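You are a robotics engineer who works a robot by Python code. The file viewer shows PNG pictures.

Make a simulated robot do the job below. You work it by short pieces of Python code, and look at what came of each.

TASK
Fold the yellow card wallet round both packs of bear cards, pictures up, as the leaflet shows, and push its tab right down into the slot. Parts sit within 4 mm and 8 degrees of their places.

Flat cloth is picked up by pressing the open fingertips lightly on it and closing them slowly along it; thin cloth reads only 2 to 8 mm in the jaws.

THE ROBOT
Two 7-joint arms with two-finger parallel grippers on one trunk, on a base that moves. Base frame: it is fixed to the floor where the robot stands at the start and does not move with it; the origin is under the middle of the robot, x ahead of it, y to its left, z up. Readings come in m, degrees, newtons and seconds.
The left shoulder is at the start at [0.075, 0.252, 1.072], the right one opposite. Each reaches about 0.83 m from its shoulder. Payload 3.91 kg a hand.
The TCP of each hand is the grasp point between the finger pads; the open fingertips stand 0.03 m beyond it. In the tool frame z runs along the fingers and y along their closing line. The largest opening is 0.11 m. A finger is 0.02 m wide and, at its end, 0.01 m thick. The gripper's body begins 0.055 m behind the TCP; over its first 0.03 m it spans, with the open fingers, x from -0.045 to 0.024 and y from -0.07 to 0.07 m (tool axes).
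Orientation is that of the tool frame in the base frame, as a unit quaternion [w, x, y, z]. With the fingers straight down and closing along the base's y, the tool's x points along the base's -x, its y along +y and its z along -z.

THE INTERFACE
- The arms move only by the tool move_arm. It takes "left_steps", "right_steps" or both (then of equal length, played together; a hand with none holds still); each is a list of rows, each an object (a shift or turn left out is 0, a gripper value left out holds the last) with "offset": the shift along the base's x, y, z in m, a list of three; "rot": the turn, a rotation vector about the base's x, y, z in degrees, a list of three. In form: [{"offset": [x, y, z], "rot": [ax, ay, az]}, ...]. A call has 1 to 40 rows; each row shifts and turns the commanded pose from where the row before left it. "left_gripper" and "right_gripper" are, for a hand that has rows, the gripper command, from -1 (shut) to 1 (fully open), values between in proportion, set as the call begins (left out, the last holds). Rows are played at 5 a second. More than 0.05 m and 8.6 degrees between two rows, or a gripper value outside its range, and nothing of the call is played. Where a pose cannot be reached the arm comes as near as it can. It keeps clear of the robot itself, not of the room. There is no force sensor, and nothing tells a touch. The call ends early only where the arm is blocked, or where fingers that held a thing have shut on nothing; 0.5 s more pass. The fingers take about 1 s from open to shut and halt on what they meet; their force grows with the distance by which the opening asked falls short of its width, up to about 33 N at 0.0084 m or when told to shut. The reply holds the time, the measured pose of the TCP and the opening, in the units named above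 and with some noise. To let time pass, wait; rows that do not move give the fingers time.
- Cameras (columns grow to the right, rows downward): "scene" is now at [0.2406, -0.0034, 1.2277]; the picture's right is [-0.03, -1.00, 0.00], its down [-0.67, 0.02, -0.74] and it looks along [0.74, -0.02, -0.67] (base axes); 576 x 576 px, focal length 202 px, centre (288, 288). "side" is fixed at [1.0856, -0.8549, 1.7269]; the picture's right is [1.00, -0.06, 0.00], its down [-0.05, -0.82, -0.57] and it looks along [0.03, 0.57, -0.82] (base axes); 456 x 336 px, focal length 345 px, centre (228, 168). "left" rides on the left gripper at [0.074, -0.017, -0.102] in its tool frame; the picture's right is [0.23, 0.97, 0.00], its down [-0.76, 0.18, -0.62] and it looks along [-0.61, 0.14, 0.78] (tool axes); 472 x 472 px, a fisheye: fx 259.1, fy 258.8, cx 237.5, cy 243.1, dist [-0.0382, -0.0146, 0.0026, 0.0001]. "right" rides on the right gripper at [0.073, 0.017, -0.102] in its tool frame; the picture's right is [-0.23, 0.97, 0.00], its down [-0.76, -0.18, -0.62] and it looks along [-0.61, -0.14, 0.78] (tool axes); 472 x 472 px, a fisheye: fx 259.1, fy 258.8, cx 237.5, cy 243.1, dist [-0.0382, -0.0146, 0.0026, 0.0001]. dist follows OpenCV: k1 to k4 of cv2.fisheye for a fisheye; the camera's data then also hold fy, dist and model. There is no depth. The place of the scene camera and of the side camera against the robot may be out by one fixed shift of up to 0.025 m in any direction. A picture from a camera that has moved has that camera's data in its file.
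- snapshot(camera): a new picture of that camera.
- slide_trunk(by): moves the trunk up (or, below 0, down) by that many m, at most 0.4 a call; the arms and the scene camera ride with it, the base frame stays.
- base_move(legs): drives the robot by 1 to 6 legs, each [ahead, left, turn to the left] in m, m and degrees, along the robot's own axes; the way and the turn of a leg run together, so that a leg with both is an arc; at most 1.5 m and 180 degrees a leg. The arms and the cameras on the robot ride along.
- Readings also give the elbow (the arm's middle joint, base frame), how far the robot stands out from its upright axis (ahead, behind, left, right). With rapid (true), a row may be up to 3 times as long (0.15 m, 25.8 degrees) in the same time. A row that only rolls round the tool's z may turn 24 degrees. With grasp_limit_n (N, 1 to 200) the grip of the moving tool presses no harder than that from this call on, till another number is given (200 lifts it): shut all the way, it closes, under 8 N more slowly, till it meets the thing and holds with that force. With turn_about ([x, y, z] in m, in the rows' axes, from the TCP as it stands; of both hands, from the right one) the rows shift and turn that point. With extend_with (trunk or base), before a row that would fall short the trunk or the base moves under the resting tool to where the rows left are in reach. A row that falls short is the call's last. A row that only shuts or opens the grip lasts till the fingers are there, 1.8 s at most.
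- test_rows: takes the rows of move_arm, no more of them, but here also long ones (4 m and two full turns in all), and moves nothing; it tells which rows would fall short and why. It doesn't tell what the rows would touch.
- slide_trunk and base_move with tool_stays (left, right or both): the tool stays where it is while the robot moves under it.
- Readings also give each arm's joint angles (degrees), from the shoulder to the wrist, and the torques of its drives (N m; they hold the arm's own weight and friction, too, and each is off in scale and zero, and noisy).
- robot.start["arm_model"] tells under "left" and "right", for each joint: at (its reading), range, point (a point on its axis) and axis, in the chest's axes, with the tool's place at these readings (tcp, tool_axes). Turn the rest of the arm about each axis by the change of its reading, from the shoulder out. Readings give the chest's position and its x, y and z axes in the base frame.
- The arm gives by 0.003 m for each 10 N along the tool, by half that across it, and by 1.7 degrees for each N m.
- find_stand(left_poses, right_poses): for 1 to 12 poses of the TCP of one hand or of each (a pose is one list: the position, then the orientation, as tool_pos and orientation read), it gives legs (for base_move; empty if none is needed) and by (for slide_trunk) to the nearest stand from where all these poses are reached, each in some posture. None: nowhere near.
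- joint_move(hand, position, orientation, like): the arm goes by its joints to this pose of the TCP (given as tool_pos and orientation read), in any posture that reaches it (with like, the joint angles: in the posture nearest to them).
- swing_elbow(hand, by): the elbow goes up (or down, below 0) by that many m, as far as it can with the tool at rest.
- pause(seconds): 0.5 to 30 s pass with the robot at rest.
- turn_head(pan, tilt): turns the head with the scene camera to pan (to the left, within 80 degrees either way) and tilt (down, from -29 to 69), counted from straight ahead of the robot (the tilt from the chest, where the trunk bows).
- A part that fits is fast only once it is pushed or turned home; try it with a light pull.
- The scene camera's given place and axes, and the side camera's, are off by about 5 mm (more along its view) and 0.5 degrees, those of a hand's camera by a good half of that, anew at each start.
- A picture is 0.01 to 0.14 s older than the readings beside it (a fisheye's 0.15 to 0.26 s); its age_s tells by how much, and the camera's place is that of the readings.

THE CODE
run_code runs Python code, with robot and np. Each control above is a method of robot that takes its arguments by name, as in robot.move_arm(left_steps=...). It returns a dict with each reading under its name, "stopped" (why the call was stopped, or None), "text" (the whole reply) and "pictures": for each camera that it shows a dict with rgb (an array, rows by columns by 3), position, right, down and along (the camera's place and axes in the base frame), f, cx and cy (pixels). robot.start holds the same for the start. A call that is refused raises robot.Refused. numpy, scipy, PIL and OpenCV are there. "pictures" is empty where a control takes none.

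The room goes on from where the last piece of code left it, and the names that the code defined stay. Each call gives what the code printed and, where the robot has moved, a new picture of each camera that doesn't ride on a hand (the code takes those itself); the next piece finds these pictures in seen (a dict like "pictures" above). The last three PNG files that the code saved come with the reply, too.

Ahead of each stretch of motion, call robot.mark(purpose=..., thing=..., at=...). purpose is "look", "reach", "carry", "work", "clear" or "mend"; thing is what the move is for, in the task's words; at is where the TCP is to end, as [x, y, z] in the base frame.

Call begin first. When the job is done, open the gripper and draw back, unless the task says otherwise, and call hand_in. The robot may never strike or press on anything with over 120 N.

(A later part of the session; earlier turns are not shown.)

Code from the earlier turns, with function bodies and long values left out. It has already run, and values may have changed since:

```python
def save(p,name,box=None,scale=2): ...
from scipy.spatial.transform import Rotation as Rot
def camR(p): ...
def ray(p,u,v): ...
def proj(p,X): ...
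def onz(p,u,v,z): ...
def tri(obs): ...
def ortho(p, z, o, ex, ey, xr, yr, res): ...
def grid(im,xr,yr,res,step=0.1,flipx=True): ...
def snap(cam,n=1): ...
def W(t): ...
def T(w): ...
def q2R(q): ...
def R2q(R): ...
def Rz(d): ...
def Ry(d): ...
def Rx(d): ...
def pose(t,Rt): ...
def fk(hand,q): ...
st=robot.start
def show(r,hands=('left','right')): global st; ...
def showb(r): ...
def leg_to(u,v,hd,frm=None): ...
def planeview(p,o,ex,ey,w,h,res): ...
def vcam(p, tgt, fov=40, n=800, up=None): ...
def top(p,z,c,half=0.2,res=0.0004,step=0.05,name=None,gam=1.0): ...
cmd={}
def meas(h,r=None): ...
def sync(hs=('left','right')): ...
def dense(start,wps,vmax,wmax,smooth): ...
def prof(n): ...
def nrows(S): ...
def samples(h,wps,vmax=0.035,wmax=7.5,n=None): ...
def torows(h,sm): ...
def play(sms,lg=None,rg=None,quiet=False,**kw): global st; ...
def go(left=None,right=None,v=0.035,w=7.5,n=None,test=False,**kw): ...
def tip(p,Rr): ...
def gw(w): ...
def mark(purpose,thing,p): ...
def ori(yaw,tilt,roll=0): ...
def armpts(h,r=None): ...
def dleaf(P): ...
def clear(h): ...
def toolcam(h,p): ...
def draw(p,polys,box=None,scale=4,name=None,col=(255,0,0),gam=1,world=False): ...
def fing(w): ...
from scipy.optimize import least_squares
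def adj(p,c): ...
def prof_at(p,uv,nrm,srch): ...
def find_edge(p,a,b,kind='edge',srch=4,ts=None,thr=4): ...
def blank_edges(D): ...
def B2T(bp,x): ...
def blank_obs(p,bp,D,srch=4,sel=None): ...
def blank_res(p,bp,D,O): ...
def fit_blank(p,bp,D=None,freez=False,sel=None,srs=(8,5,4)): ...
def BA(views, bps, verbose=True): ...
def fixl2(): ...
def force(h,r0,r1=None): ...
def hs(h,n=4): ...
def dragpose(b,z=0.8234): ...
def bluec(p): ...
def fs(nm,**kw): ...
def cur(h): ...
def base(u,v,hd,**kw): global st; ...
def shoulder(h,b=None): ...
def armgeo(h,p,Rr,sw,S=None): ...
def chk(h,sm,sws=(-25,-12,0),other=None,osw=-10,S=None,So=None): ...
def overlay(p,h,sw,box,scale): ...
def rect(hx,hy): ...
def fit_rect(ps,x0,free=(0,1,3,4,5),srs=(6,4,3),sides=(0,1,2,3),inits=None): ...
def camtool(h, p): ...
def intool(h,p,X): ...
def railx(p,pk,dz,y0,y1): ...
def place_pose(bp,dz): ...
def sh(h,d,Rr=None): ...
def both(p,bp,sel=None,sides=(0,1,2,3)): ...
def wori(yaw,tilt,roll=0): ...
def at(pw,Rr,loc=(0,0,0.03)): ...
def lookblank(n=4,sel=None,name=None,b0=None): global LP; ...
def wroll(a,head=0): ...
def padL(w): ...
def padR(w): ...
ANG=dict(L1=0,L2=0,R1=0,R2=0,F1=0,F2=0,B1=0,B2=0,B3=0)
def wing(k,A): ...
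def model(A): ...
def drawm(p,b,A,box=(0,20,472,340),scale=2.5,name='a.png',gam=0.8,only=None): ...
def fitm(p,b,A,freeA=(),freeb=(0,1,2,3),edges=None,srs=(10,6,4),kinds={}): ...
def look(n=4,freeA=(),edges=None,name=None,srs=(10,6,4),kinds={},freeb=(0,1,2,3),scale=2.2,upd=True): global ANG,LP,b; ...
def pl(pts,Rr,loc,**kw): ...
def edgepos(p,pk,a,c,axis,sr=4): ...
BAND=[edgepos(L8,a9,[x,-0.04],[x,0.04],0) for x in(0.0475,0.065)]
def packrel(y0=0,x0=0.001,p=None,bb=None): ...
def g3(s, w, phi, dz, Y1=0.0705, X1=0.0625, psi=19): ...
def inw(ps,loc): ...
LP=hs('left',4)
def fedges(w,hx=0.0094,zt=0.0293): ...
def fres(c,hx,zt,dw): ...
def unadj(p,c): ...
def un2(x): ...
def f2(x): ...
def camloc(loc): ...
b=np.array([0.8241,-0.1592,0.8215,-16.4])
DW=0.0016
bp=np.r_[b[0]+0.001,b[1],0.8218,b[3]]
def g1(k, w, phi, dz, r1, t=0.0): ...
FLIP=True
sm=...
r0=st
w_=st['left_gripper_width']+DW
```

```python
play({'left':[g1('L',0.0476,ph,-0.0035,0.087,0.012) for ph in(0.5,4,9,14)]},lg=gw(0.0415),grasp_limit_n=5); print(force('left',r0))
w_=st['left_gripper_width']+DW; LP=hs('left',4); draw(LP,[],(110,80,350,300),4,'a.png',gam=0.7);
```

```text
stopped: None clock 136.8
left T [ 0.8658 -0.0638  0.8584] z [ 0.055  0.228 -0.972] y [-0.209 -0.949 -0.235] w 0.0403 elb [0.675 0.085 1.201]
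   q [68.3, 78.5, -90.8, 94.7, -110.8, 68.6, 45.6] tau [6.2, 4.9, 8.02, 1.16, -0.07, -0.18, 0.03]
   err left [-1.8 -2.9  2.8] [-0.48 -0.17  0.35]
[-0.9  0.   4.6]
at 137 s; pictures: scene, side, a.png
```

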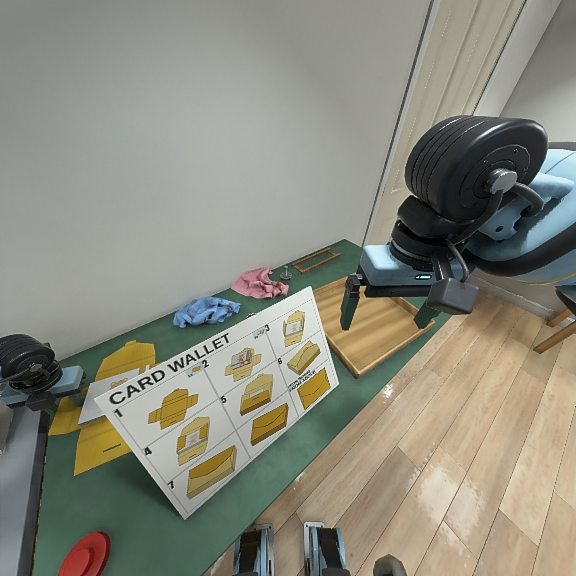

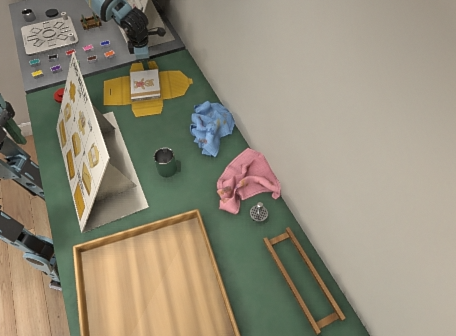

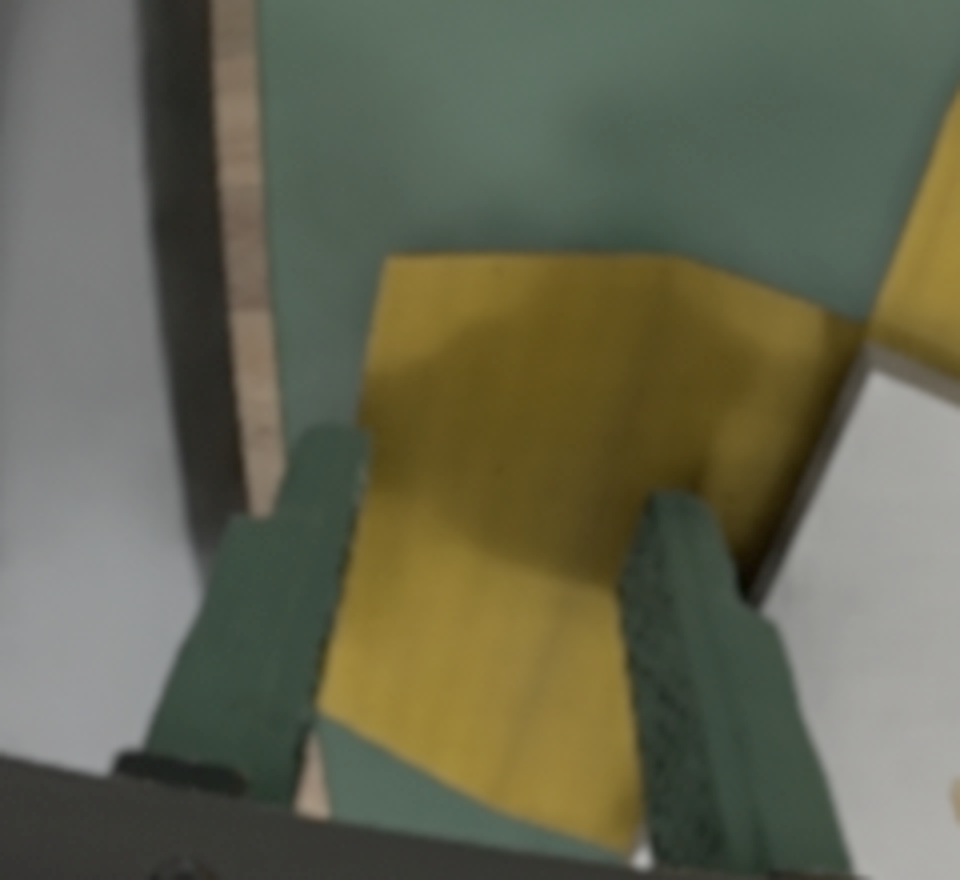

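```python
look(freeA=['L2'],upd=False); look(); both(LP,b)
bp=np.r_[b[0]+0.0018,b[1]+0.0005,0.8218,b[3]-0.4]; HS=0.012
def g2(k,w,phi,dz,r1,t=0.0):
    # as g1, but the inner finger's pad edge stands at r1 on top of the packs
    rz={'L':0,'R':0,'F':-90,'B':-90}[k]; s={'L':1,'R':-1,'F':-1,'B':1}[k]
    Rr=Rz(bp[3]+rz)@Rx(s*phi)@ori(0,0)
    return at(Rz(rz)@[t,s*r1,HS+dz+0.01*max(0,np.sin(np.radians(phi)))],Rr,(0,s*w/2,0.03))
mark('work','left side flap of the wallet',g2('L',0.105,5,0,0.037,-0.02)[0])
sm=samples('left',[sh('left',[0,0,0.018]),g2('L',0.1116,-6.8,0.012,0.0375,-0.02),g2('L',0.1116,-6.8,0.003,0.0375,-0.02)],0.018,7)
play({'left':sm[:2]},quiet=True); print(inw(cmd['left'],(0,0.031,0.03)))
play({'left':sm[2:]},lg=1,grasp_limit_n=200); r0=st
w_=st['left_gripper_width']+DW; look(); print(camloc((0,-w_/2,0.03)),camloc((0,w_/2,0.03))); print((Rz(-b[3])@camtool('left',LP)[1])[:,1]); both(LP,b);
```

```text
fit [  0.8303  -0.1694   0.8217 -13.1615] {'L2': 2.1} 89 0.28
   tip in wallet [ 10.8 118.3   6.2] cmd [ 12.  119.8   4.7] cam-cmd [-1.6 -2.6  1.5]
fit [  0.8304  -0.1694   0.8223 -13.0978] {} 93 0.37
   tip in wallet [ 10.8 118.3   5.7] cmd [ 12.  119.8   4.7] cam-cmd [-1.6 -2.6  1.5]
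blank [  0.8304  -0.1694   0.822  -13.0952] 94 0.31 pack [   0.8305   -0.1658    0.8342 -103.9755] 0.04 rel [-0.7  3.6 12.2] -0.88
[ 9.4 90.5 15.1]
stopped: None clock 139.1
left T [ 0.8333 -0.0708  0.8594] z [-0.028 -0.115 -0.993] y [-0.231 -0.966  0.118] w 0.11 elb [0.644 0.119 1.222]
   q [64.2, 86.6, -89.6, 97.8, -90.8, 52.4, 30.4] tau [6.02, 6.32, 9.67, 1.29, 0.11, -0.06, 0.01]
   err left [-1.9 -0.4 -0.6] [0.03 0.02 0.05]
fit [  0.8298  -0.1679   0.8226 -12.986 ] {} 143 0.27
   tip in wallet [-18.7  92.1   7.7] cmd [-20.   92.9   8.4] cam-cmd [-2.2 -0.1  0.2]
[-18.2 147.5   1.3] [-19.2  36.7  14.2]
[-0.0091 -0.9932  0.1157]
blank [  0.8297  -0.1679   0.8224 -12.9903] 143 0.17 pack [   0.8302   -0.1647    0.8344 -103.9116] 0.09 rel [-0.3  3.2 12.1] -0.92
at 139 s; pictures: scene, side
```

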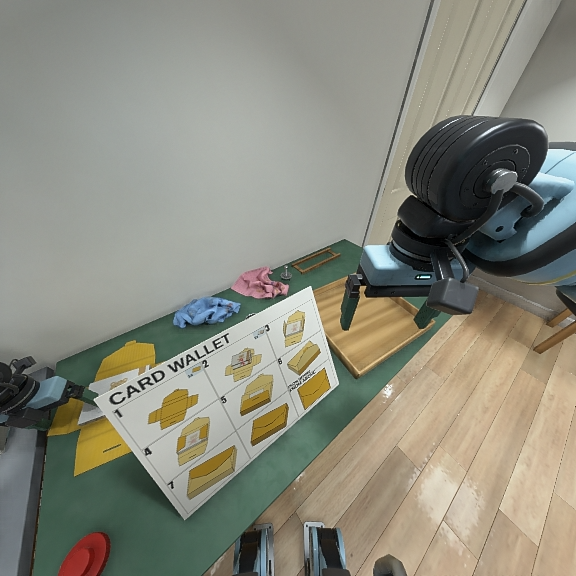

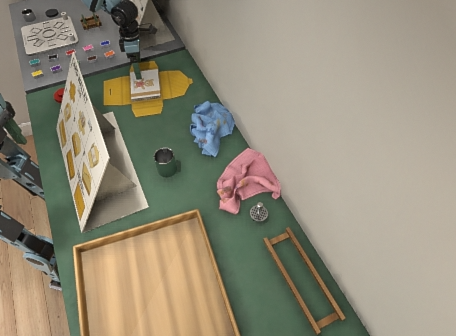

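```python
bp[3]+=0.4
go(left=[g2('L',0.1116,-6.5,-0.003,0.0372,-0.02)],n=2,quiet=True); print(force('left',r0))
look(2); print(camloc((0,-w_/2,0.03)),camloc((0,w_/2,0.03)))
go(left=[g2('L',0.1066,-6.5,-0.003,0.0372,-0.02)],n=3,lg=gw(0.1025),grasp_limit_n=5); print(force('left',r0))
w_=st['left_gripper_width']+DW; look(5,freeA=['L1'],name='a.png'); print(camloc((0,-w_/2,0.03)),camloc((0,w_/2,0.03))); both(LP,b);
```

```text
[-0.1 -0.4  9.7]
fit [  0.8303  -0.1679   0.822  -13.0507] {} 149 0.41
   tip in wallet [-19.3  92.2   6.1] cmd [-20.   92.6   2.7] cam-cmd [-1.5  1.   3.6]
[-19.2 147.6  -0.9] [-19.3  36.9  13.1]
stopped: None clock 140.8
left T [ 0.8335 -0.0722  0.8578] z [-0.025 -0.122 -0.992] y [-0.223 -0.967  0.124] w 0.1049 elb [0.644 0.119 1.222]
   q [63.9, 86.5, -89.5, 97.6, -90.3, 51.7, 30.5] tau [4.45, 3.03, 7.12, 2.16, 0.34, -0.52, 0.12]
   err left [-0.4  1.1  3.2] [-0.66 -0.    0.13]
[-0.3  3.5 10.2]
fit [  0.8296  -0.169    0.8217 -13.0026] {'L1': 1.1} 145 0.29
   tip in wallet [-19.   91.9   6.5] cmd [-20.   90.2   3. ] cam-cmd [-1.4  1.7  3.4]
[-19.  144.7  -0.1] [-18.9  39.   13.1]
blank [  0.8295  -0.169    0.8216 -12.9966] 147 0.19 pack [   0.8308   -0.164     0.8336 -103.8587] 0.09 rel [ 0.1  5.1 12. ] -0.86
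at 141 s; pictures: scene, side, a.png
```

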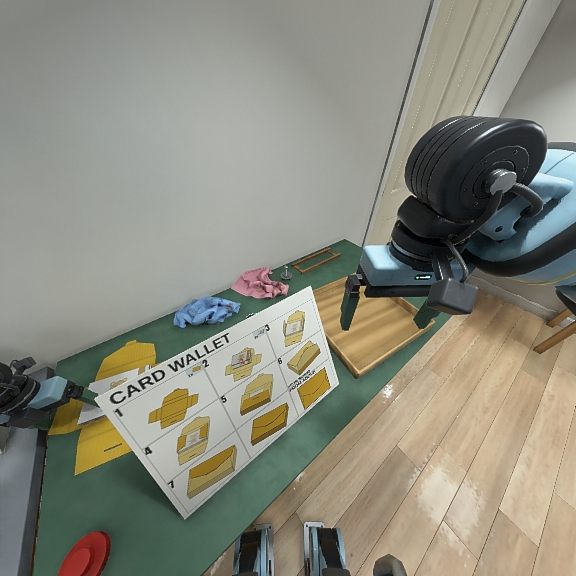

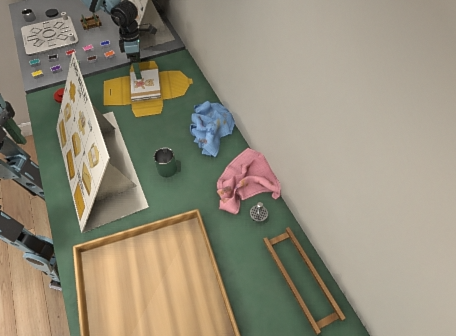

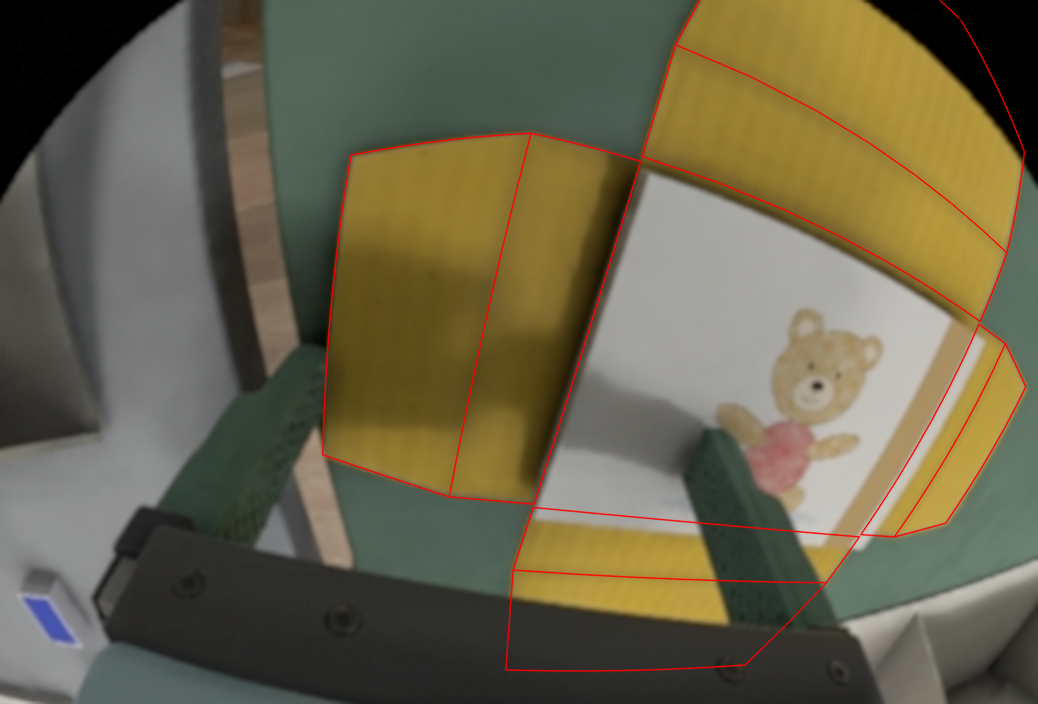

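```python
play({'left':[g2('L',0.106,ph,-0.003,0.0375,-0.02) for ph in(-5,-2.5,0)]}); print(force('left',r0))
w_=st['left_gripper_width']+DW; A0_=dict(ANG)
for a in(0,10):
    ANG['L1']=a; look(3,freeA=['L1','L2'],name='a.png',upd=False)
ANG=A0_; print(camloc((0,-w_/2,0.03)),camloc((0,w_/2,0.03))); both(LP,b);
```

```text
stopped: None clock 141.9
left T [ 0.8325 -0.077   0.8645] z [ 0.    -0.013 -1.   ] y [-0.221 -0.975  0.012] w 0.101 elb [0.653 0.112 1.22 ]
   q [65.1, 85.4, -88.8, 100.8, -99.3, 57.6, 39.4] tau [4.98, 3.86, 7.43, 2.01, 0.07, -0.42, -0.03]
   err left [-0.7 -0.7  3.7] [-0.72 -0.01  0.33]
[-0.6  2.   8.2]
fit [  0.8303  -0.1704   0.8226 -13.0859] {'L1': 4.9, 'L2': 13.7} 135 0.24
   tip in wallet [-19.   92.4  12.6] cmd [-20.   90.5   9. ] cam-cmd [-0.6  0.5  4.4]
fit [  0.8303  -0.1705   0.8226 -13.0635] {'L1': 5.1, 'L2': 13.2} 132 0.26
   tip in wallet [-19.   92.4  12.6] cmd [-20.   90.5   9. ] cam-cmd [-0.6  0.5  4.4]
[-18.1 142.5  12.7] [-17.7  39.9  14.2]
blank [  0.8301  -0.1704   0.8225 -13.0003] 124 0.26 pack [   0.8265   -0.1863    0.8345 -103.8446] 0.09 rel [  0.1 -16.4  12. ] -0.84
at 142 s; pictures: scene, side, a.png
```

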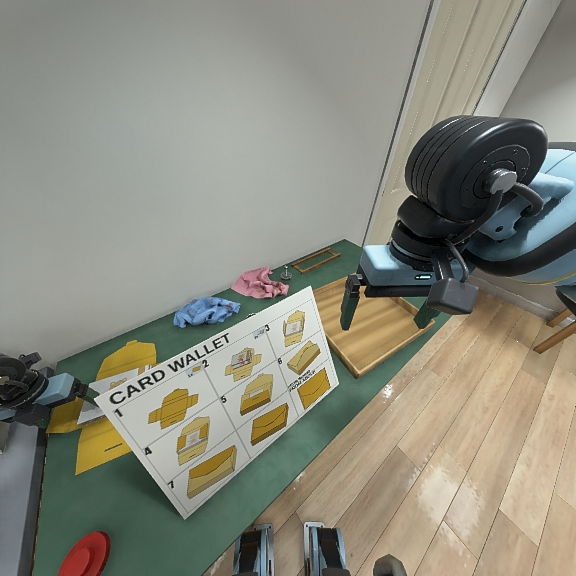

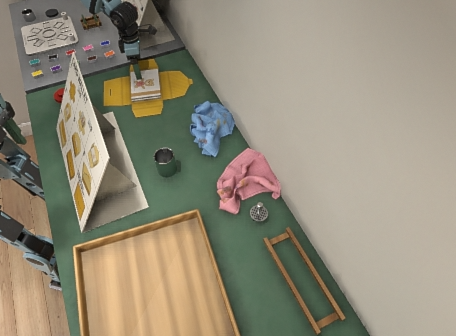

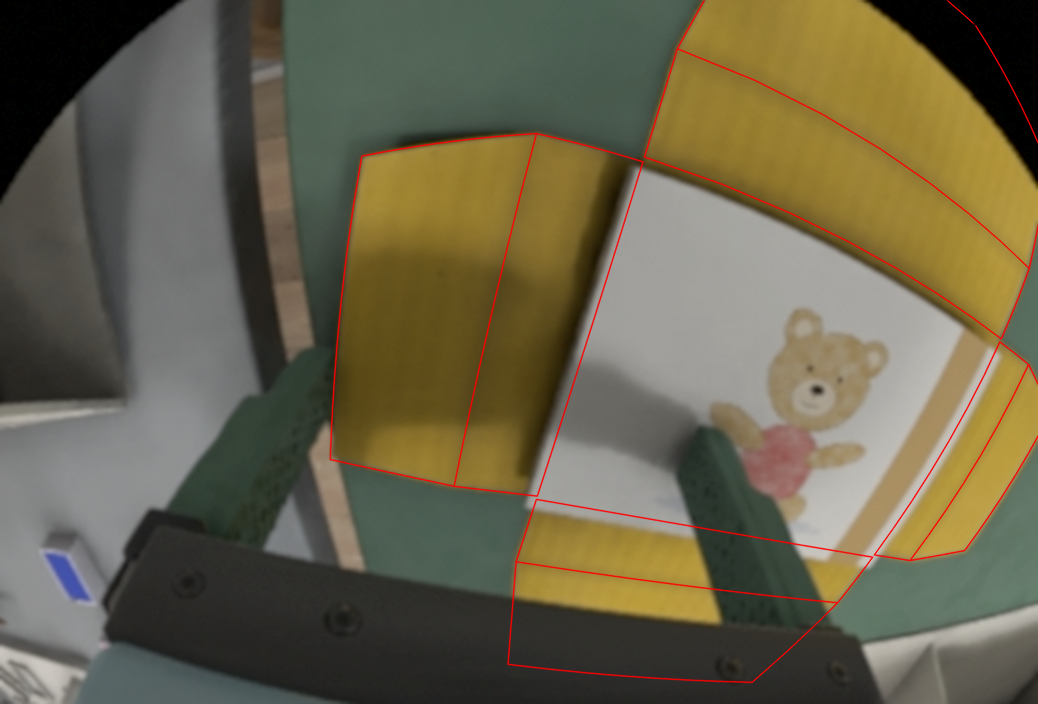

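```python
def packrel(y0=0,x0=0.0,side=1,z=0.012):
    if side>0: ys=[edgepos(LP,b,[x,y0+0.074,z],[x+0.03,y0+0.074,z],1,8)-0.074 for x in(-0.045,0.015)]
    else: ys=[edgepos(LP,b,[-0.03,y0-x,z],[0.045,y0-x,z],1,7)+x for x in BAND]
    xs=[edgepos(LP,b,[x0+s*0.0525,-0.03,z],[x0+s*0.0525,0.03,z],0,5)-s*0.0525 for s in(1,-1)]
    print('   pack Y',np.round(np.array(ys)*1000,1),'X',np.round(np.array(xs)*1000,1))
ANG.update(L1=5,L2=13); look(3,freeA=['L1','L2']); packrel(0.006)
play({'left':[g2('L',0.1026,ph,-0.003,r1,-0.02) for ph,r1 in((1.5,0.0372),(3.5,0.035),(6,0.0325),(8,0.031))]}); print(force('left',r0))
w_=st['left_gripper_width']+DW; ANG.update(L1=15,L2=20)
look(3,freeA=['L1','L2'],name='a.png',srs=(14,8,5,4)); print(camloc((0,-w_/2,0.03)),camloc((0,w_/2,0.03))); packrel(0.001)
```

```text
fit [  0.8303  -0.1705   0.8226 -13.0633] {'L1': 4.8, 'L2': 13.9} 136 0.26
   tip in wallet [-19.   92.4  12.5] cmd [-20.   90.5   9. ] cam-cmd [-0.6  0.5  4.4]
   pack Y [8.2 7.2] X [0.2 0.7]
stopped: None clock 143.2
left T [ 0.8289 -0.0881  0.8732] z [ 0.032  0.122 -0.992] y [-0.223 -0.967 -0.126] w 0.103 elb [0.663 0.099 1.214]
   q [66.6, 82.5, -88.0, 104.2, -108.2, 66.9, 48.6] tau [5.34, 3.71, 7.42, 1.58, -0.08, -0.23, 0.09]
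   err left [-1.5  0.7  4.2] [-0.79 -0.02  0.11]
[-0.7  0.8  6.9]
fit [  0.8279  -0.1718   0.8238 -13.0712] {'L1': -1.4, 'L2': 5.4} 132 0.21
   tip in wallet [-19.   85.4  20.8] cmd [-20.   81.8  17.5] cam-cmd [-2.5  0.8  5.4]
[-19.1 137.3  27.5] [-18.9  33.5  14.2]
   pack Y [ 0.8 -0.1] X [0.2 0.7]
at 143 s; pictures: scene, side, a.png
```

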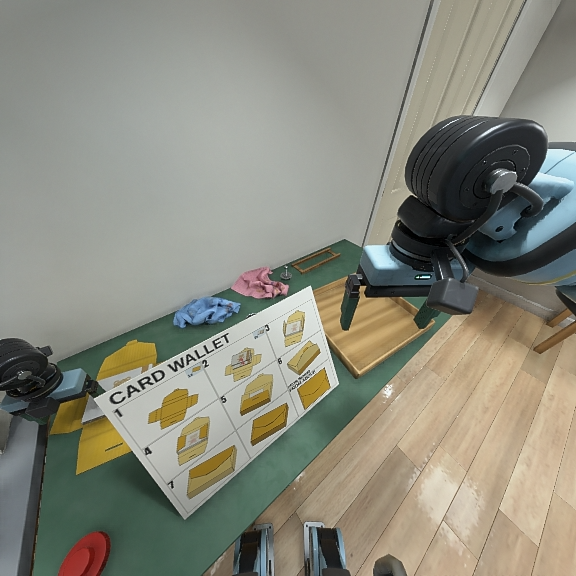

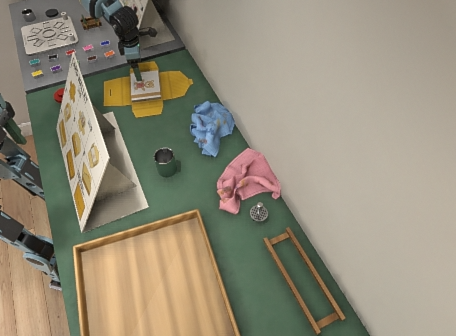

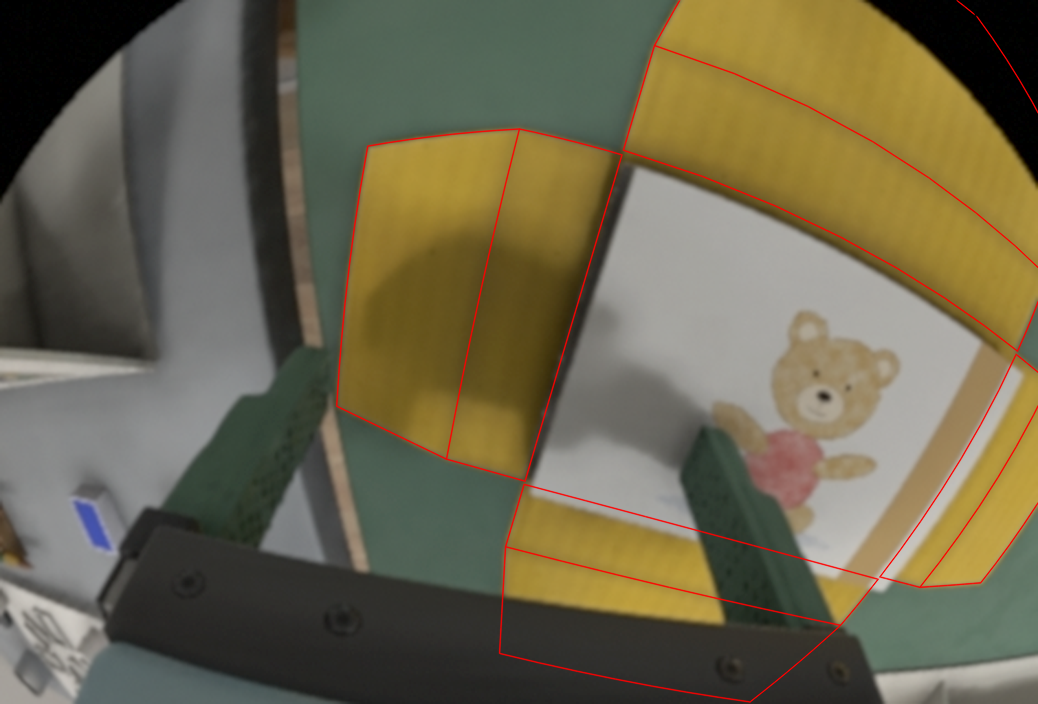

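```python
look(8,freeA=['L1','L2'])
def stack(y0,x0=0.0,yaw=0,zs=(0,0.006,0.012)):
    c=np.array([[0.0525,0.074,0],[-0.0525,0.074,0],[-0.0525,-0.074,0],[0.0525,-0.074,0],[0.0525,0.074,0]])@Rz(yaw).T
    return [B2T(b,c+[x0,y0,z]) for z in zs]
i1=draw(LP,[],(220,80,320,180),7,gam=0.55); i2=draw(LP,stack(0.0004,0.0004,-0.85),(220,80,320,180),7,gam=0.55)
save(np.hstack([i1,i2]),'a.png',None,1)
S4=snap('scene',5); D4=snap('side',5)
save(np.hstack([vcam(S4,[0.82,-0.09,0.83],14,600)['rgb'],vcam(D4,[0.81,-0.24,0.85],8,600)['rgb']]),'b.png',None,1)
```

```text
fit [  0.8278  -0.1718   0.8237 -13.0696] {'L1': -1.5, 'L2': 5.7} 133 0.21
   tip in wallet [-18.9  85.4  20.9] cmd [-20.   81.8  17.5] cam-cmd [-2.5  0.8  5.4]
at 143 s; pictures: a.png, b.png
```

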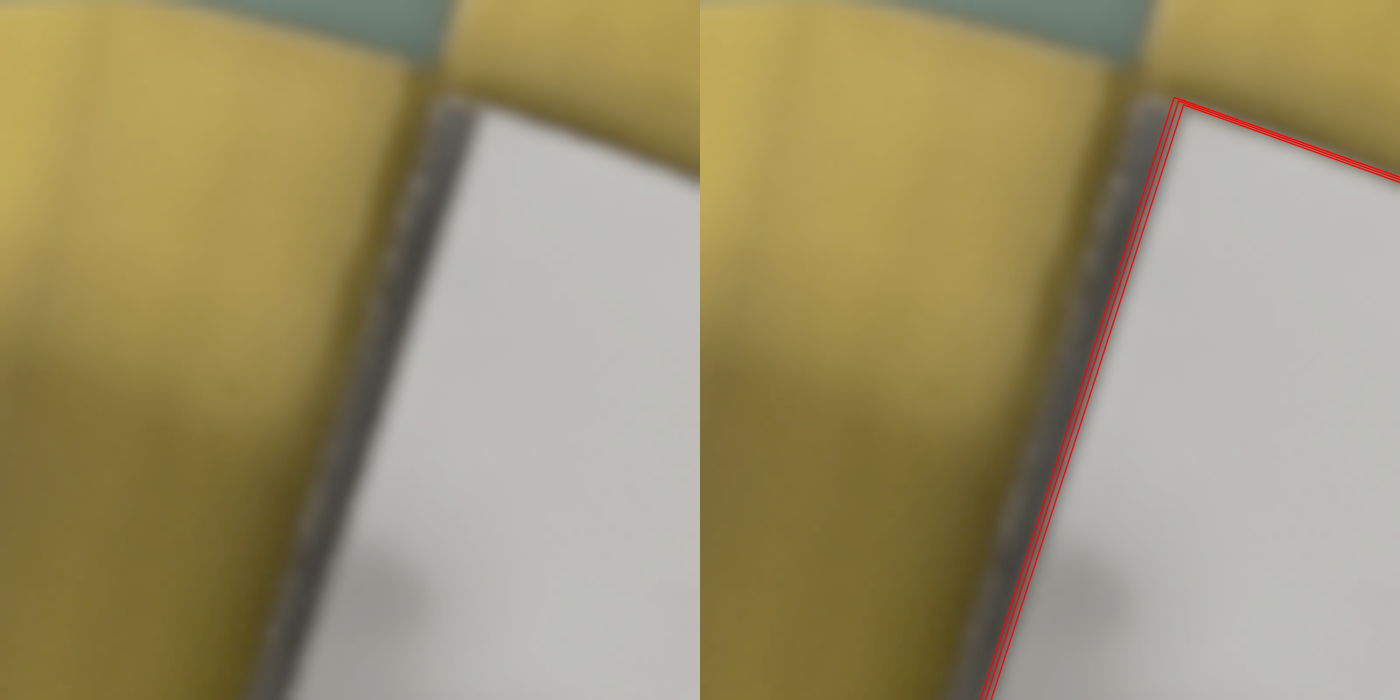

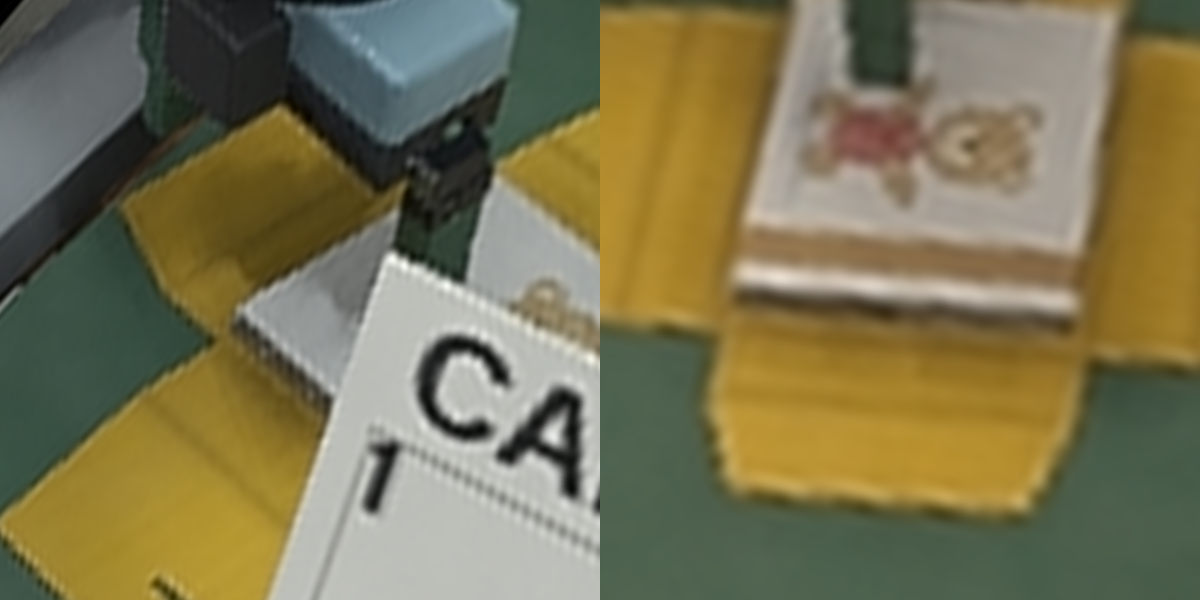

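```python
bp=np.r_[b[0]+0.002,b[1]+0.0003,0.8218,b[3]]
mark('mend','both packs of bear cards',g1('L',0.045,-2.5,0,0.075)[0])
sm=samples('left',[sh('left',[0,0,0.012]),g1('L',0.0416,-1,0.024,0.082),g1('L',0.0416,-2.5,0.008,0.082),g1('L',0.0416,-2.5,0.0005,0.082)],0.016,7)
print([inw(p,(0,0.031,0.03)).tolist() for p in sm])
play({'left':sm[:2]},quiet=True); play({'left':sm[2:]},lg=gw(0.04),grasp_limit_n=200); print(force('left',r0))
ANG.update(L1=0,L2=0); w_=st['left_gripper_width']+DW; look(); yb=camloc((0,w_/2+0.01,0.03)); print(yb)
dw=yb[1]/1000-0.0733
if 0.003<dw<0.012:
    go(left=[g1('L',0.0416+dw,-2.5,0.0005+dw*0.0436,0.082-dw)],n=2,lg=gw(w_-DW+dw)); print(force('left',r0))
    w_=st['left_gripper_width']+DW; look(5); print(camloc((0,w_/2+0.01,0.03))); packrel(-0.0007)
    draw(LP,stack(-0.0007),(250,120,400,290),5,'a.png',gam=0.55)
```

```text
[[-18.3, 54.2, 18.7], [-16.1, 57.4, 25.0], [-9.5, 67.4, 24.5], [-2.8, 77.5, 24.1], [0.0, 81.8, 16.5], [-0.0, 81.8, 6.0], [-0.0, 81.8, 0.5]]
stopped: None clock 145.6
left T [ 0.8544 -0.0609  0.8535] z [-0.012 -0.038 -0.999] y [-0.225 -0.974  0.04 ] w 0.0399 elb [0.657 0.114 1.216]
   q [63.3, 83.6, -87.7, 92.8, -93.9, 55.7, 31.0] tau [5.39, 5.72, 8.38, 0.92, 0.02, -0.62, -0.03]
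   err left [-1.3 -0.5  2.6] [0.25 0.12 0.07]
[-2.1  0.8  5.8]
fit [  0.8302  -0.1714   0.8235 -13.0882] {} 110 0.26
   tip in wallet [ -1.3 113.3   0.4] cmd [ -0.  112.8  -0.8] cam-cmd [-0.8  0.8  2.9]
[-1.2 82.6  1.6]
stopped: None clock 146.2
left T [ 0.8533 -0.0633  0.8527] z [-0.008 -0.033 -0.999] y [-0.225 -0.974  0.034] w 0.0496 elb [0.658 0.107 1.213]
   q [63.4, 83.4, -87.6, 93.5, -95.0, 56.0, 32.3] tau [5.43, 5.18, 8.16, 2.15, 0.47, -0.24, 0.13]
   err left [-1.3  1.7  1.6] [ 0.54 -0.09  0.07]
[1.  1.7 3.5]
fit [  0.8301  -0.171    0.8224 -13.1896] {} 101 0.21
   tip in wallet [ -1.1 109.3   0.7] cmd [ -0.  108.1  -0.6] cam-cmd [-0.4  1.6  2. ]
[-1.  73.7  2. ]
   pack Y [ 0.3 -4.7] X [-0.1 -0.6]
at 146 s; pictures: scene, side, a.png
```

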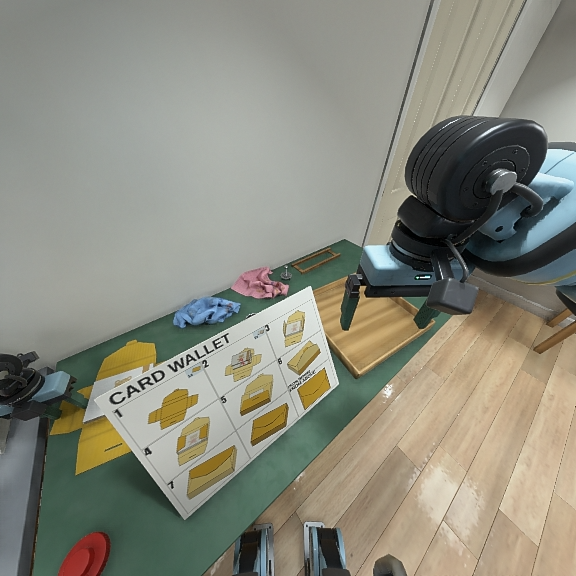

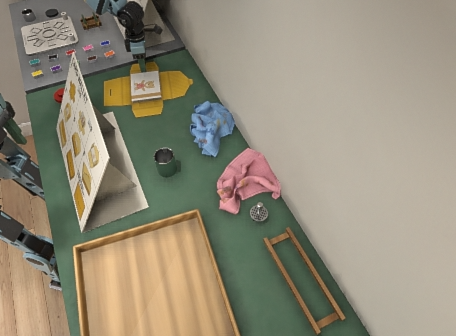

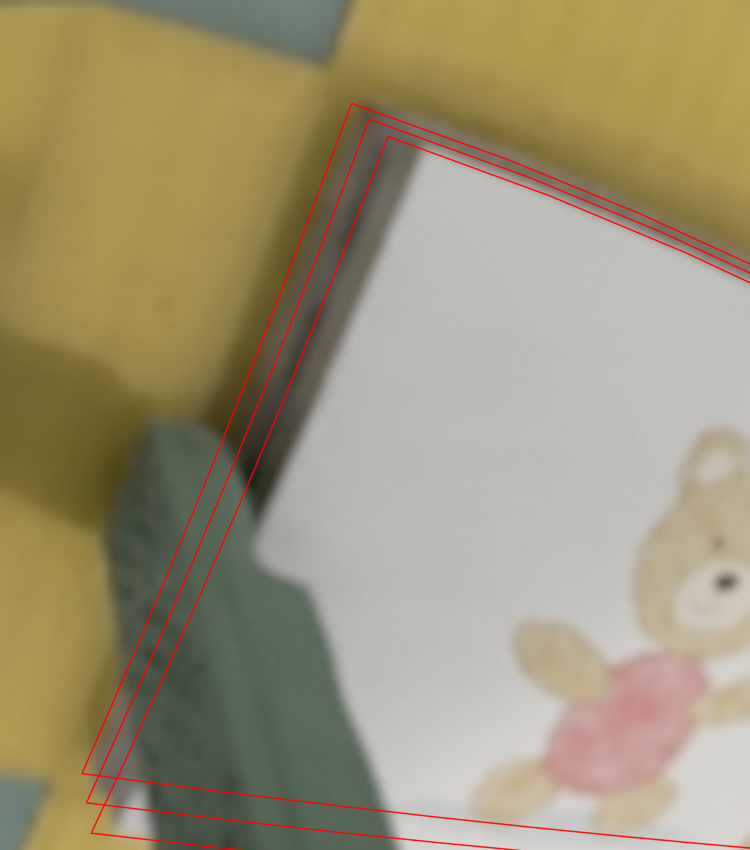

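```python
bp=np.r_[b[0]+0.001,b[1]-0.0003,0.8218,b[3]]
mark('work','left side flap of the wallet',g2('L',0.09,0,0,0.04,0)[0])
sm=[sh('left',Rz(bp[3])@[0,0.001,0.007]),sh('left',Rz(bp[3])@[0,0.002,0.019])]; play({'left':sm},quiet=True)
go(left=[g2('L',0.1116,-6.5,0.012,0.037,-0.005),g2('L',0.1116,-6.3,-0.003,0.037,-0.005)],v=0.014,lg=1,grasp_limit_n=200); print(force('left',r0))
w_=st['left_gripper_width']+DW; look(freeA=['L2']); print(camloc((0,-w_/2,0.03)),camloc((0,w_/2,0.03))); packrel(-0.0047)
```

```text
stopped: None clock 148.2
left T [ 0.8448 -0.0782  0.8587] z [-0.026 -0.117 -0.993] y [-0.223 -0.967  0.12 ] w 0.1099 elb [0.652 0.114 1.214]
   q [62.4, 84.4, -86.5, 94.8, -90.1, 53.7, 29.8] tau [3.95, 5.09, 6.85, 1.45, -0.15, -0.12, 0.06]
   err left [-3.3 -1.2  4.2] [-0.6   0.08  0.21]
[-0.4  0.3  8.7]
fit [  0.8296  -0.1719   0.8231 -13.176 ] {'L2': -0.6} 147 0.4
   tip in wallet [-6.3 92.   6.2] cmd [-5.  92.5  2.9] cam-cmd [-3.  -0.4  4.6]
[ -6.4 147.4  -0.5] [-6.2 36.7 12.8]
   pack Y [-3.6 -4.3] X [-0.2  0.5]
at 148 s; pictures: scene, side
```

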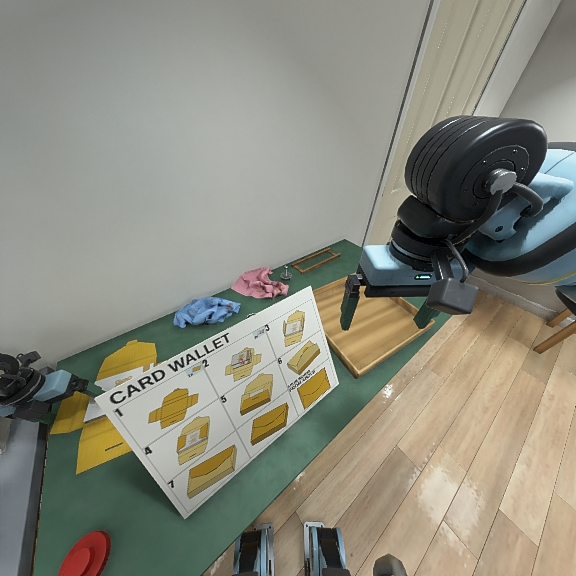

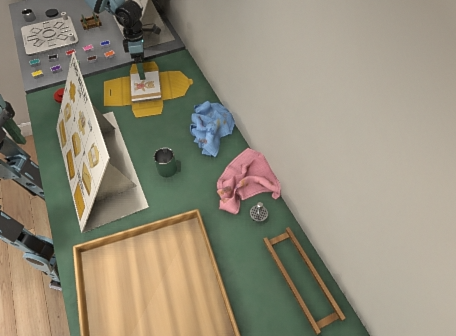

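```python
rows=[(0.110,-6.3),(0.108,-6.3),(0.1066,-6.3),(0.1062,-6.3),(0.106,-6.2),(0.1058,-5.2),(0.105,-3.5),(0.1035,-1.5)]
play({'left':[g2('L',w,ph,-0.003,0.037,-0.005) for w,ph in rows]},lg=gw(0.100),grasp_limit_n=5); print(force('left',r0))
w_=st['left_gripper_width']+DW
for a in(0,12):
    ANG.update(L1=a,L2=a/2); look(3,freeA=['L1','L2'],name='a.png',srs=(14,8,5,4))
print(camloc((0,-w_/2,0.03)),camloc((0,w_/2,0.03))); packrel(0)
```

```text
stopped: None clock 152.4
left T [ 0.8456 -0.0829  0.8636] z [-0.008 -0.037 -0.999] y [-0.227 -0.973  0.038] w 0.098 elb [0.66  0.105 1.212]
   q [63.6, 83.4, -86.0, 97.2, -96.8, 58.0, 36.2] tau [5.19, 4.62, 7.54, 1.55, -0.26, -0.7, 0.22]
   err left [-1.1  0.2  4.2] [-0.69  0.09  0.08]
[-2.5  1.7  8.8]
fit [  0.8279  -0.1737   0.8213 -13.2642] {'L1': 5.0, 'L2': -0.1} 145 0.2
   tip in wallet [-5.1 91.3 13. ] cmd [-5.  88.7  7.6] cam-cmd [-2.5  0.4  4.9]
fit [  0.8279  -0.1737   0.8213 -13.2691] {'L1': 4.9, 'L2': 0.1} 146 0.21
   tip in wallet [-5.1 91.3 13. ] cmd [-5.  88.7  7.6] cam-cmd [-2.5  0.4  4.9]
[ -5.2 141.   11.1] [-5.  41.5 14.9]
   pack Y [ 0.5 -0.1] X [ 0.9 -0.1]
at 152 s; pictures: scene, side, a.png
```

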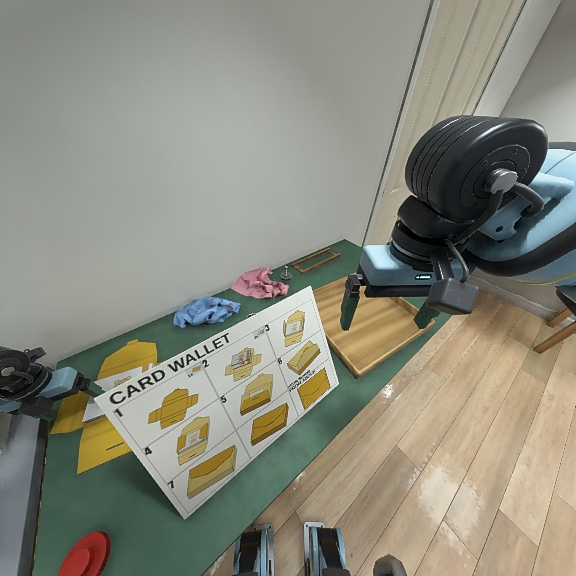

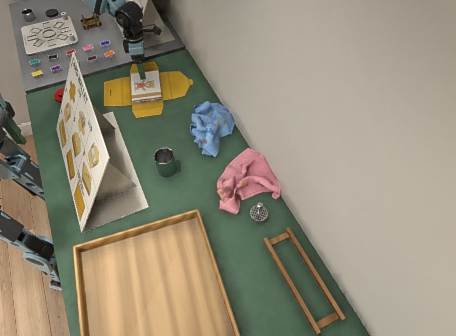

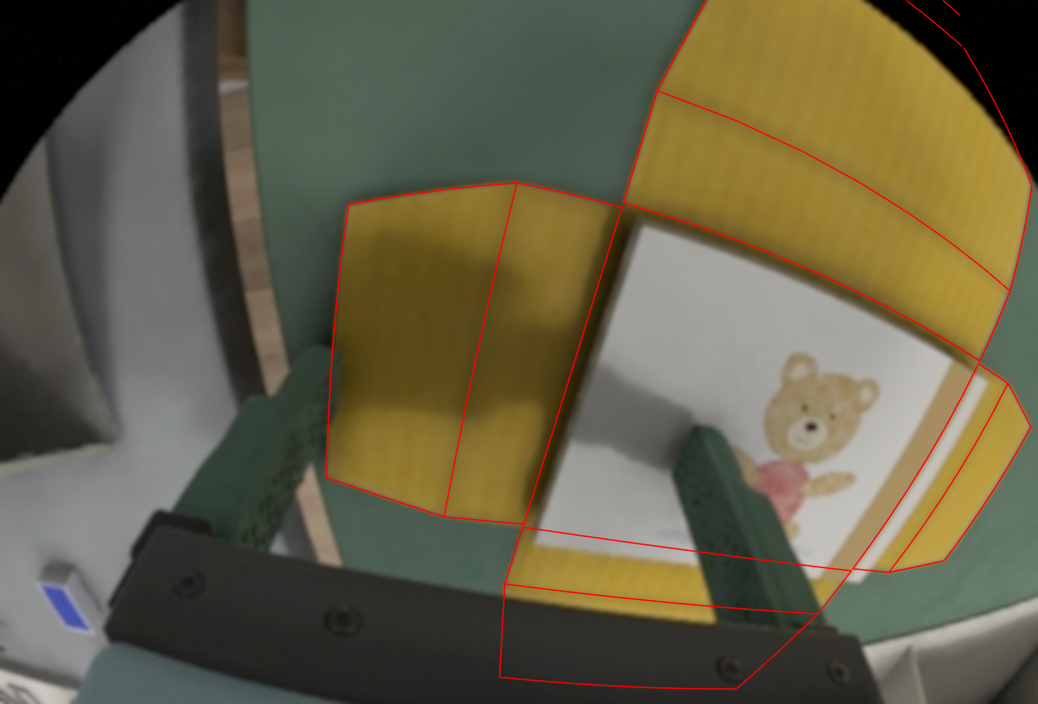

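```python
def tiltcam(p,c,tl):
    q=dict(p); Rr=Rot.from_rotvec(np.radians([tl[0],tl[1],0])).as_matrix(); c=W(c[:3])
    q['position']=c+Rr@(np.array(p['position'])-c); q['right'],q['down'],q['along']=(Rr@camR(p)).T; return q
def fitm(p,b,A,freeA=(),freeb=(0,1,2,3),edges=None,srs=(10,6,4),kinds={},quiet=False):
    b=np.array(b,float); A=dict(A); freeb=list(freeb); freeA=list(freeA); tl=np.zeros(2); p['f32']=p['rgb'].astype(np.float32); c=b.copy()
    for sr in srs:
        O=[]; q=tiltcam(p,c,tl)
        for n,(e0,e1) in model(A).items():
            if edges is not None and not edges(n): continue
            for t,uv,nr in find_edge(q,W(B2T(b,e0)),W(B2T(b,e1)),kinds.get(n,'line' if '_c' in n else 'yel'),sr): O.append((n,t,uv,nr))
        UV=np.array([o[2] for o in O]);NR=np.array([o[3] for o in O])
        def un(x):
            bb=b.copy(); bb[freeb]=x[2:2+len(freeb)]; AA=dict(A); AA.update(zip(freeA,x[2+len(freeb):])); return bb,AA
        def f(x):
            bb,AA=un(x); M=model(AA); X=np.array([M[n][0]+t*(M[n][1]-M[n][0]) for n,t,_,_ in O]); return np.r_[((proj(tiltcam(p,c,x[:2]),W(B2T(bb,X)))-UV)*NR).sum(1),np.repeat(x[:2]*0.25,4)]
        s=least_squares(f,np.r_[tl,b[freeb],[A[k] for k in freeA]],loss='cauchy',f_scale=sr/6,x_scale=np.r_[.5,.5,np.array([.001,.001,.001,.5])[freeb],np.full(len(freeA),2.)]); b,A=un(s.x); tl=s.x[:2]
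    if not quiet: print('fit',b,{k:round(float(A[k]),1) for k in freeA},len(O),round(float(np.median(np.abs(s.fun))),2),'tilt',tl.round(2))
    return b,A,tiltcam(p,c,tl)
def look(n=4,freeA=(),edges=None,name=None,srs=(10,6,4),kinds={},freeb=(0,1,2,3),scale=2.0,upd=True):
    global LP,b,ANG
    bb,A,LP=fitm(hs('left',n),b,ANG,freeA,freeb,edges,srs,kinds); o,Rt=camtool('left',LP)
    print('   tip in wallet',((o+0.03*Rt[:,2]-bb[:3])@Rz(bb[3])*1000).round(1),'cmd',((cur('left')-bp[:3])@Rz(bp[3])*1000).round(1))
    if name: drawm(LP,bb,A,scale=scale,name=name)
    if upd: b,ANG=bb,A
look(8,freeA=['L1','L2']); look(8,freeA=['L1']); print(camloc((0,-w_/2,0.03)),camloc((0,w_/2,0.03))); packrel(0)
S5=snap('scene',5)
save(np.hstack([vcam(S4,[0.82,-0.07,0.83],11,500)['rgb'],vcam(S5,[0.82,-0.07,0.83],11,500)['rgb']]),'b.png',None,1)
```

```text
fit [  0.828   -0.1737   0.822  -13.2174] {'L1': 1.7, 'L2': 3.1} 142 0.16 tilt [-0.35 -0.24]
   tip in wallet [-5.1 91.3 11.8] cmd [-5.  88.7  7.6]
fit [  0.828   -0.1737   0.8219 -13.2143] {'L1': 1.8} 146 0.19 tilt [-0.36 -0.22]
   tip in wallet [-5.1 91.3 11.8] cmd [-5.  88.7  7.6]
[ -5.2 141.    9.6] [-5.1 41.5 14. ]
   pack Y [0.9 0.2] X [0.8 0.6]
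at 152 s; pictures: b.png
```

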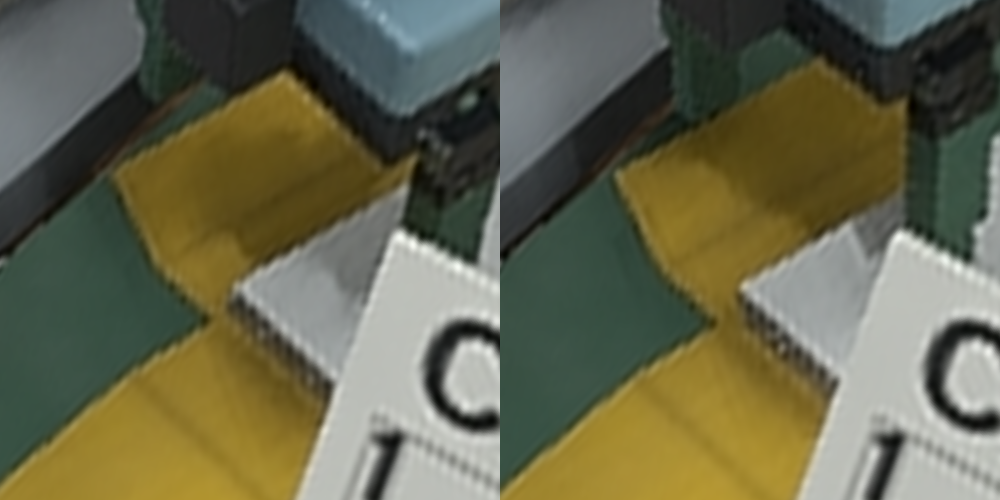

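```python
rows=[(0.1086,-1.5,0.0385),(0.1086,-2,0.040),(0.1086,-4.5,0.040),(0.1086,-6.6,0.0395)]
play({'left':[g2('L',w,ph,-0.003,r1,-0.005) for w,ph,r1 in rows]},lg=gw(0.107),grasp_limit_n=200); print(force('left',r0))
def rep(fa,side=1,y0=0,name=None,n=4,**kw):
    global w_
    w_=st['left_gripper_width']+DW; look(n,freeA=fa,name=name,**kw); print('   pads',camloc((0,-w_/2,0.03)),camloc((0,w_/2,0.03)))
    if side: packrel(y0,side=side)
rep(['L1','L2'],y0=-0.002)
```

```text
stopped: None clock 153.4
left T [ 0.847  -0.0772  0.8578] z [-0.027 -0.126 -0.992] y [-0.227 -0.965  0.128] w 0.1074 elb [0.655 0.11  1.217]
   q [61.9, 84.5, -86.0, 94.4, -89.1, 53.1, 28.6] tau [4.45, 7.05, 6.88, 0.15, -0.7, 0.26, 0.06]
   err left [-1.4 -1.3  3.4] [-0.79  0.03 -0.01]
[-1.3 -3.   6.5]
fit [  0.8288  -0.1738   0.8226 -13.3277] {'L1': 0.7, 'L2': 4.3} 147 0.17 tilt [1.55 0.3 ]
   tip in wallet [-5.2 94.   8.2] cmd [-5.  93.4  2.8]
   pads [ -5.3 148.2   2.6] [-5.1 39.8 13.8]
   pack Y [-1.1 -2. ] X [0.7 0.7]
at 153 s; pictures: scene, side
```

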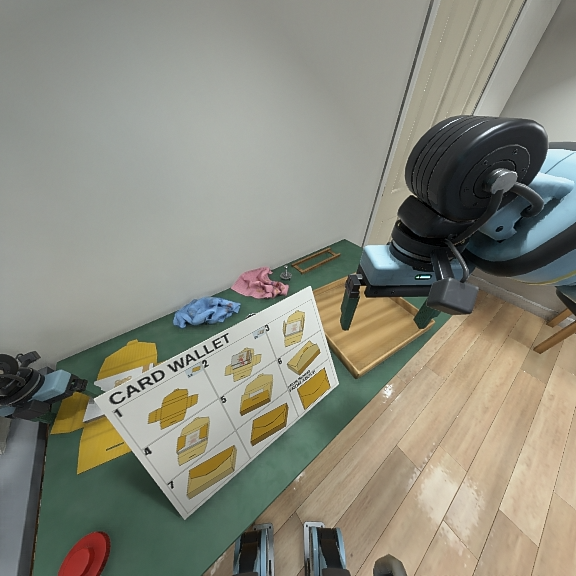

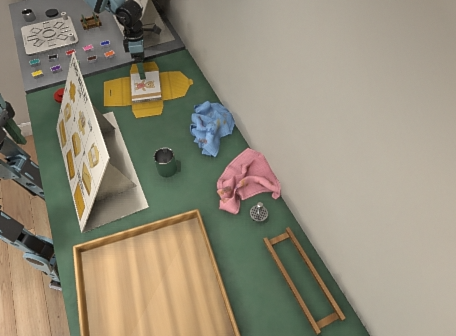

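```python
rows=[(0.105,-6.6,0.039),(0.102,-6.6,0.0385)]
play({'left':[g2('L',w,ph,-0.003,r1,-0.005) for w,ph,r1 in rows]},lg=gw(0.1),grasp_limit_n=200); print(force('left',r0))
for a in(0,12):
    ANG.update(L1=a,L2=4+a/2); rep(['L1','L2'],y0=0,name='a.png',srs=(14,8,5,4))
```

```text
stopped: None clock 154.3
left T [ 0.8457 -0.0791  0.8599] z [-0.022 -0.125 -0.992] y [-0.225 -0.966  0.127] w 0.1017 elb [0.655 0.11  1.217]
   q [62.0, 84.4, -85.9, 94.9, -89.8, 53.3, 29.5] tau [4.4, 5.01, 6.46, 1.93, 0.01, 0.09, 0.11]
   err left [-1.7  1.   5.2] [-0.74 -0.22  0.12]
[0.9 0.4 7.4]
fit [  0.8293  -0.1742   0.8213 -13.0794] {'L1': 1.2, 'L2': 4.6} 145 0.17 tilt [ 0.49 -0.08]
   tip in wallet [-4.9 93.8  7.7] cmd [-5.  89.2  3.1]
   pads [ -4.8 145.1   1.5] [-4.9 42.6 13.8]
   pack Y [1.8 0.8] X [0.7 0.8]
fit [  0.8293  -0.1742   0.8214 -13.075 ] {'L1': 1.1, 'L2': 4.7} 148 0.18 tilt [ 0.48 -0.07]
   tip in wallet [-4.9 93.8  7.6] cmd [-5.  89.2  3.1]
   pads [ -4.8 145.1   1.5] [-4.9 42.6 13.8]
   pack Y [1.8 0.8] X [0.7 0.7]
at 154 s; pictures: scene, side, a.png
```

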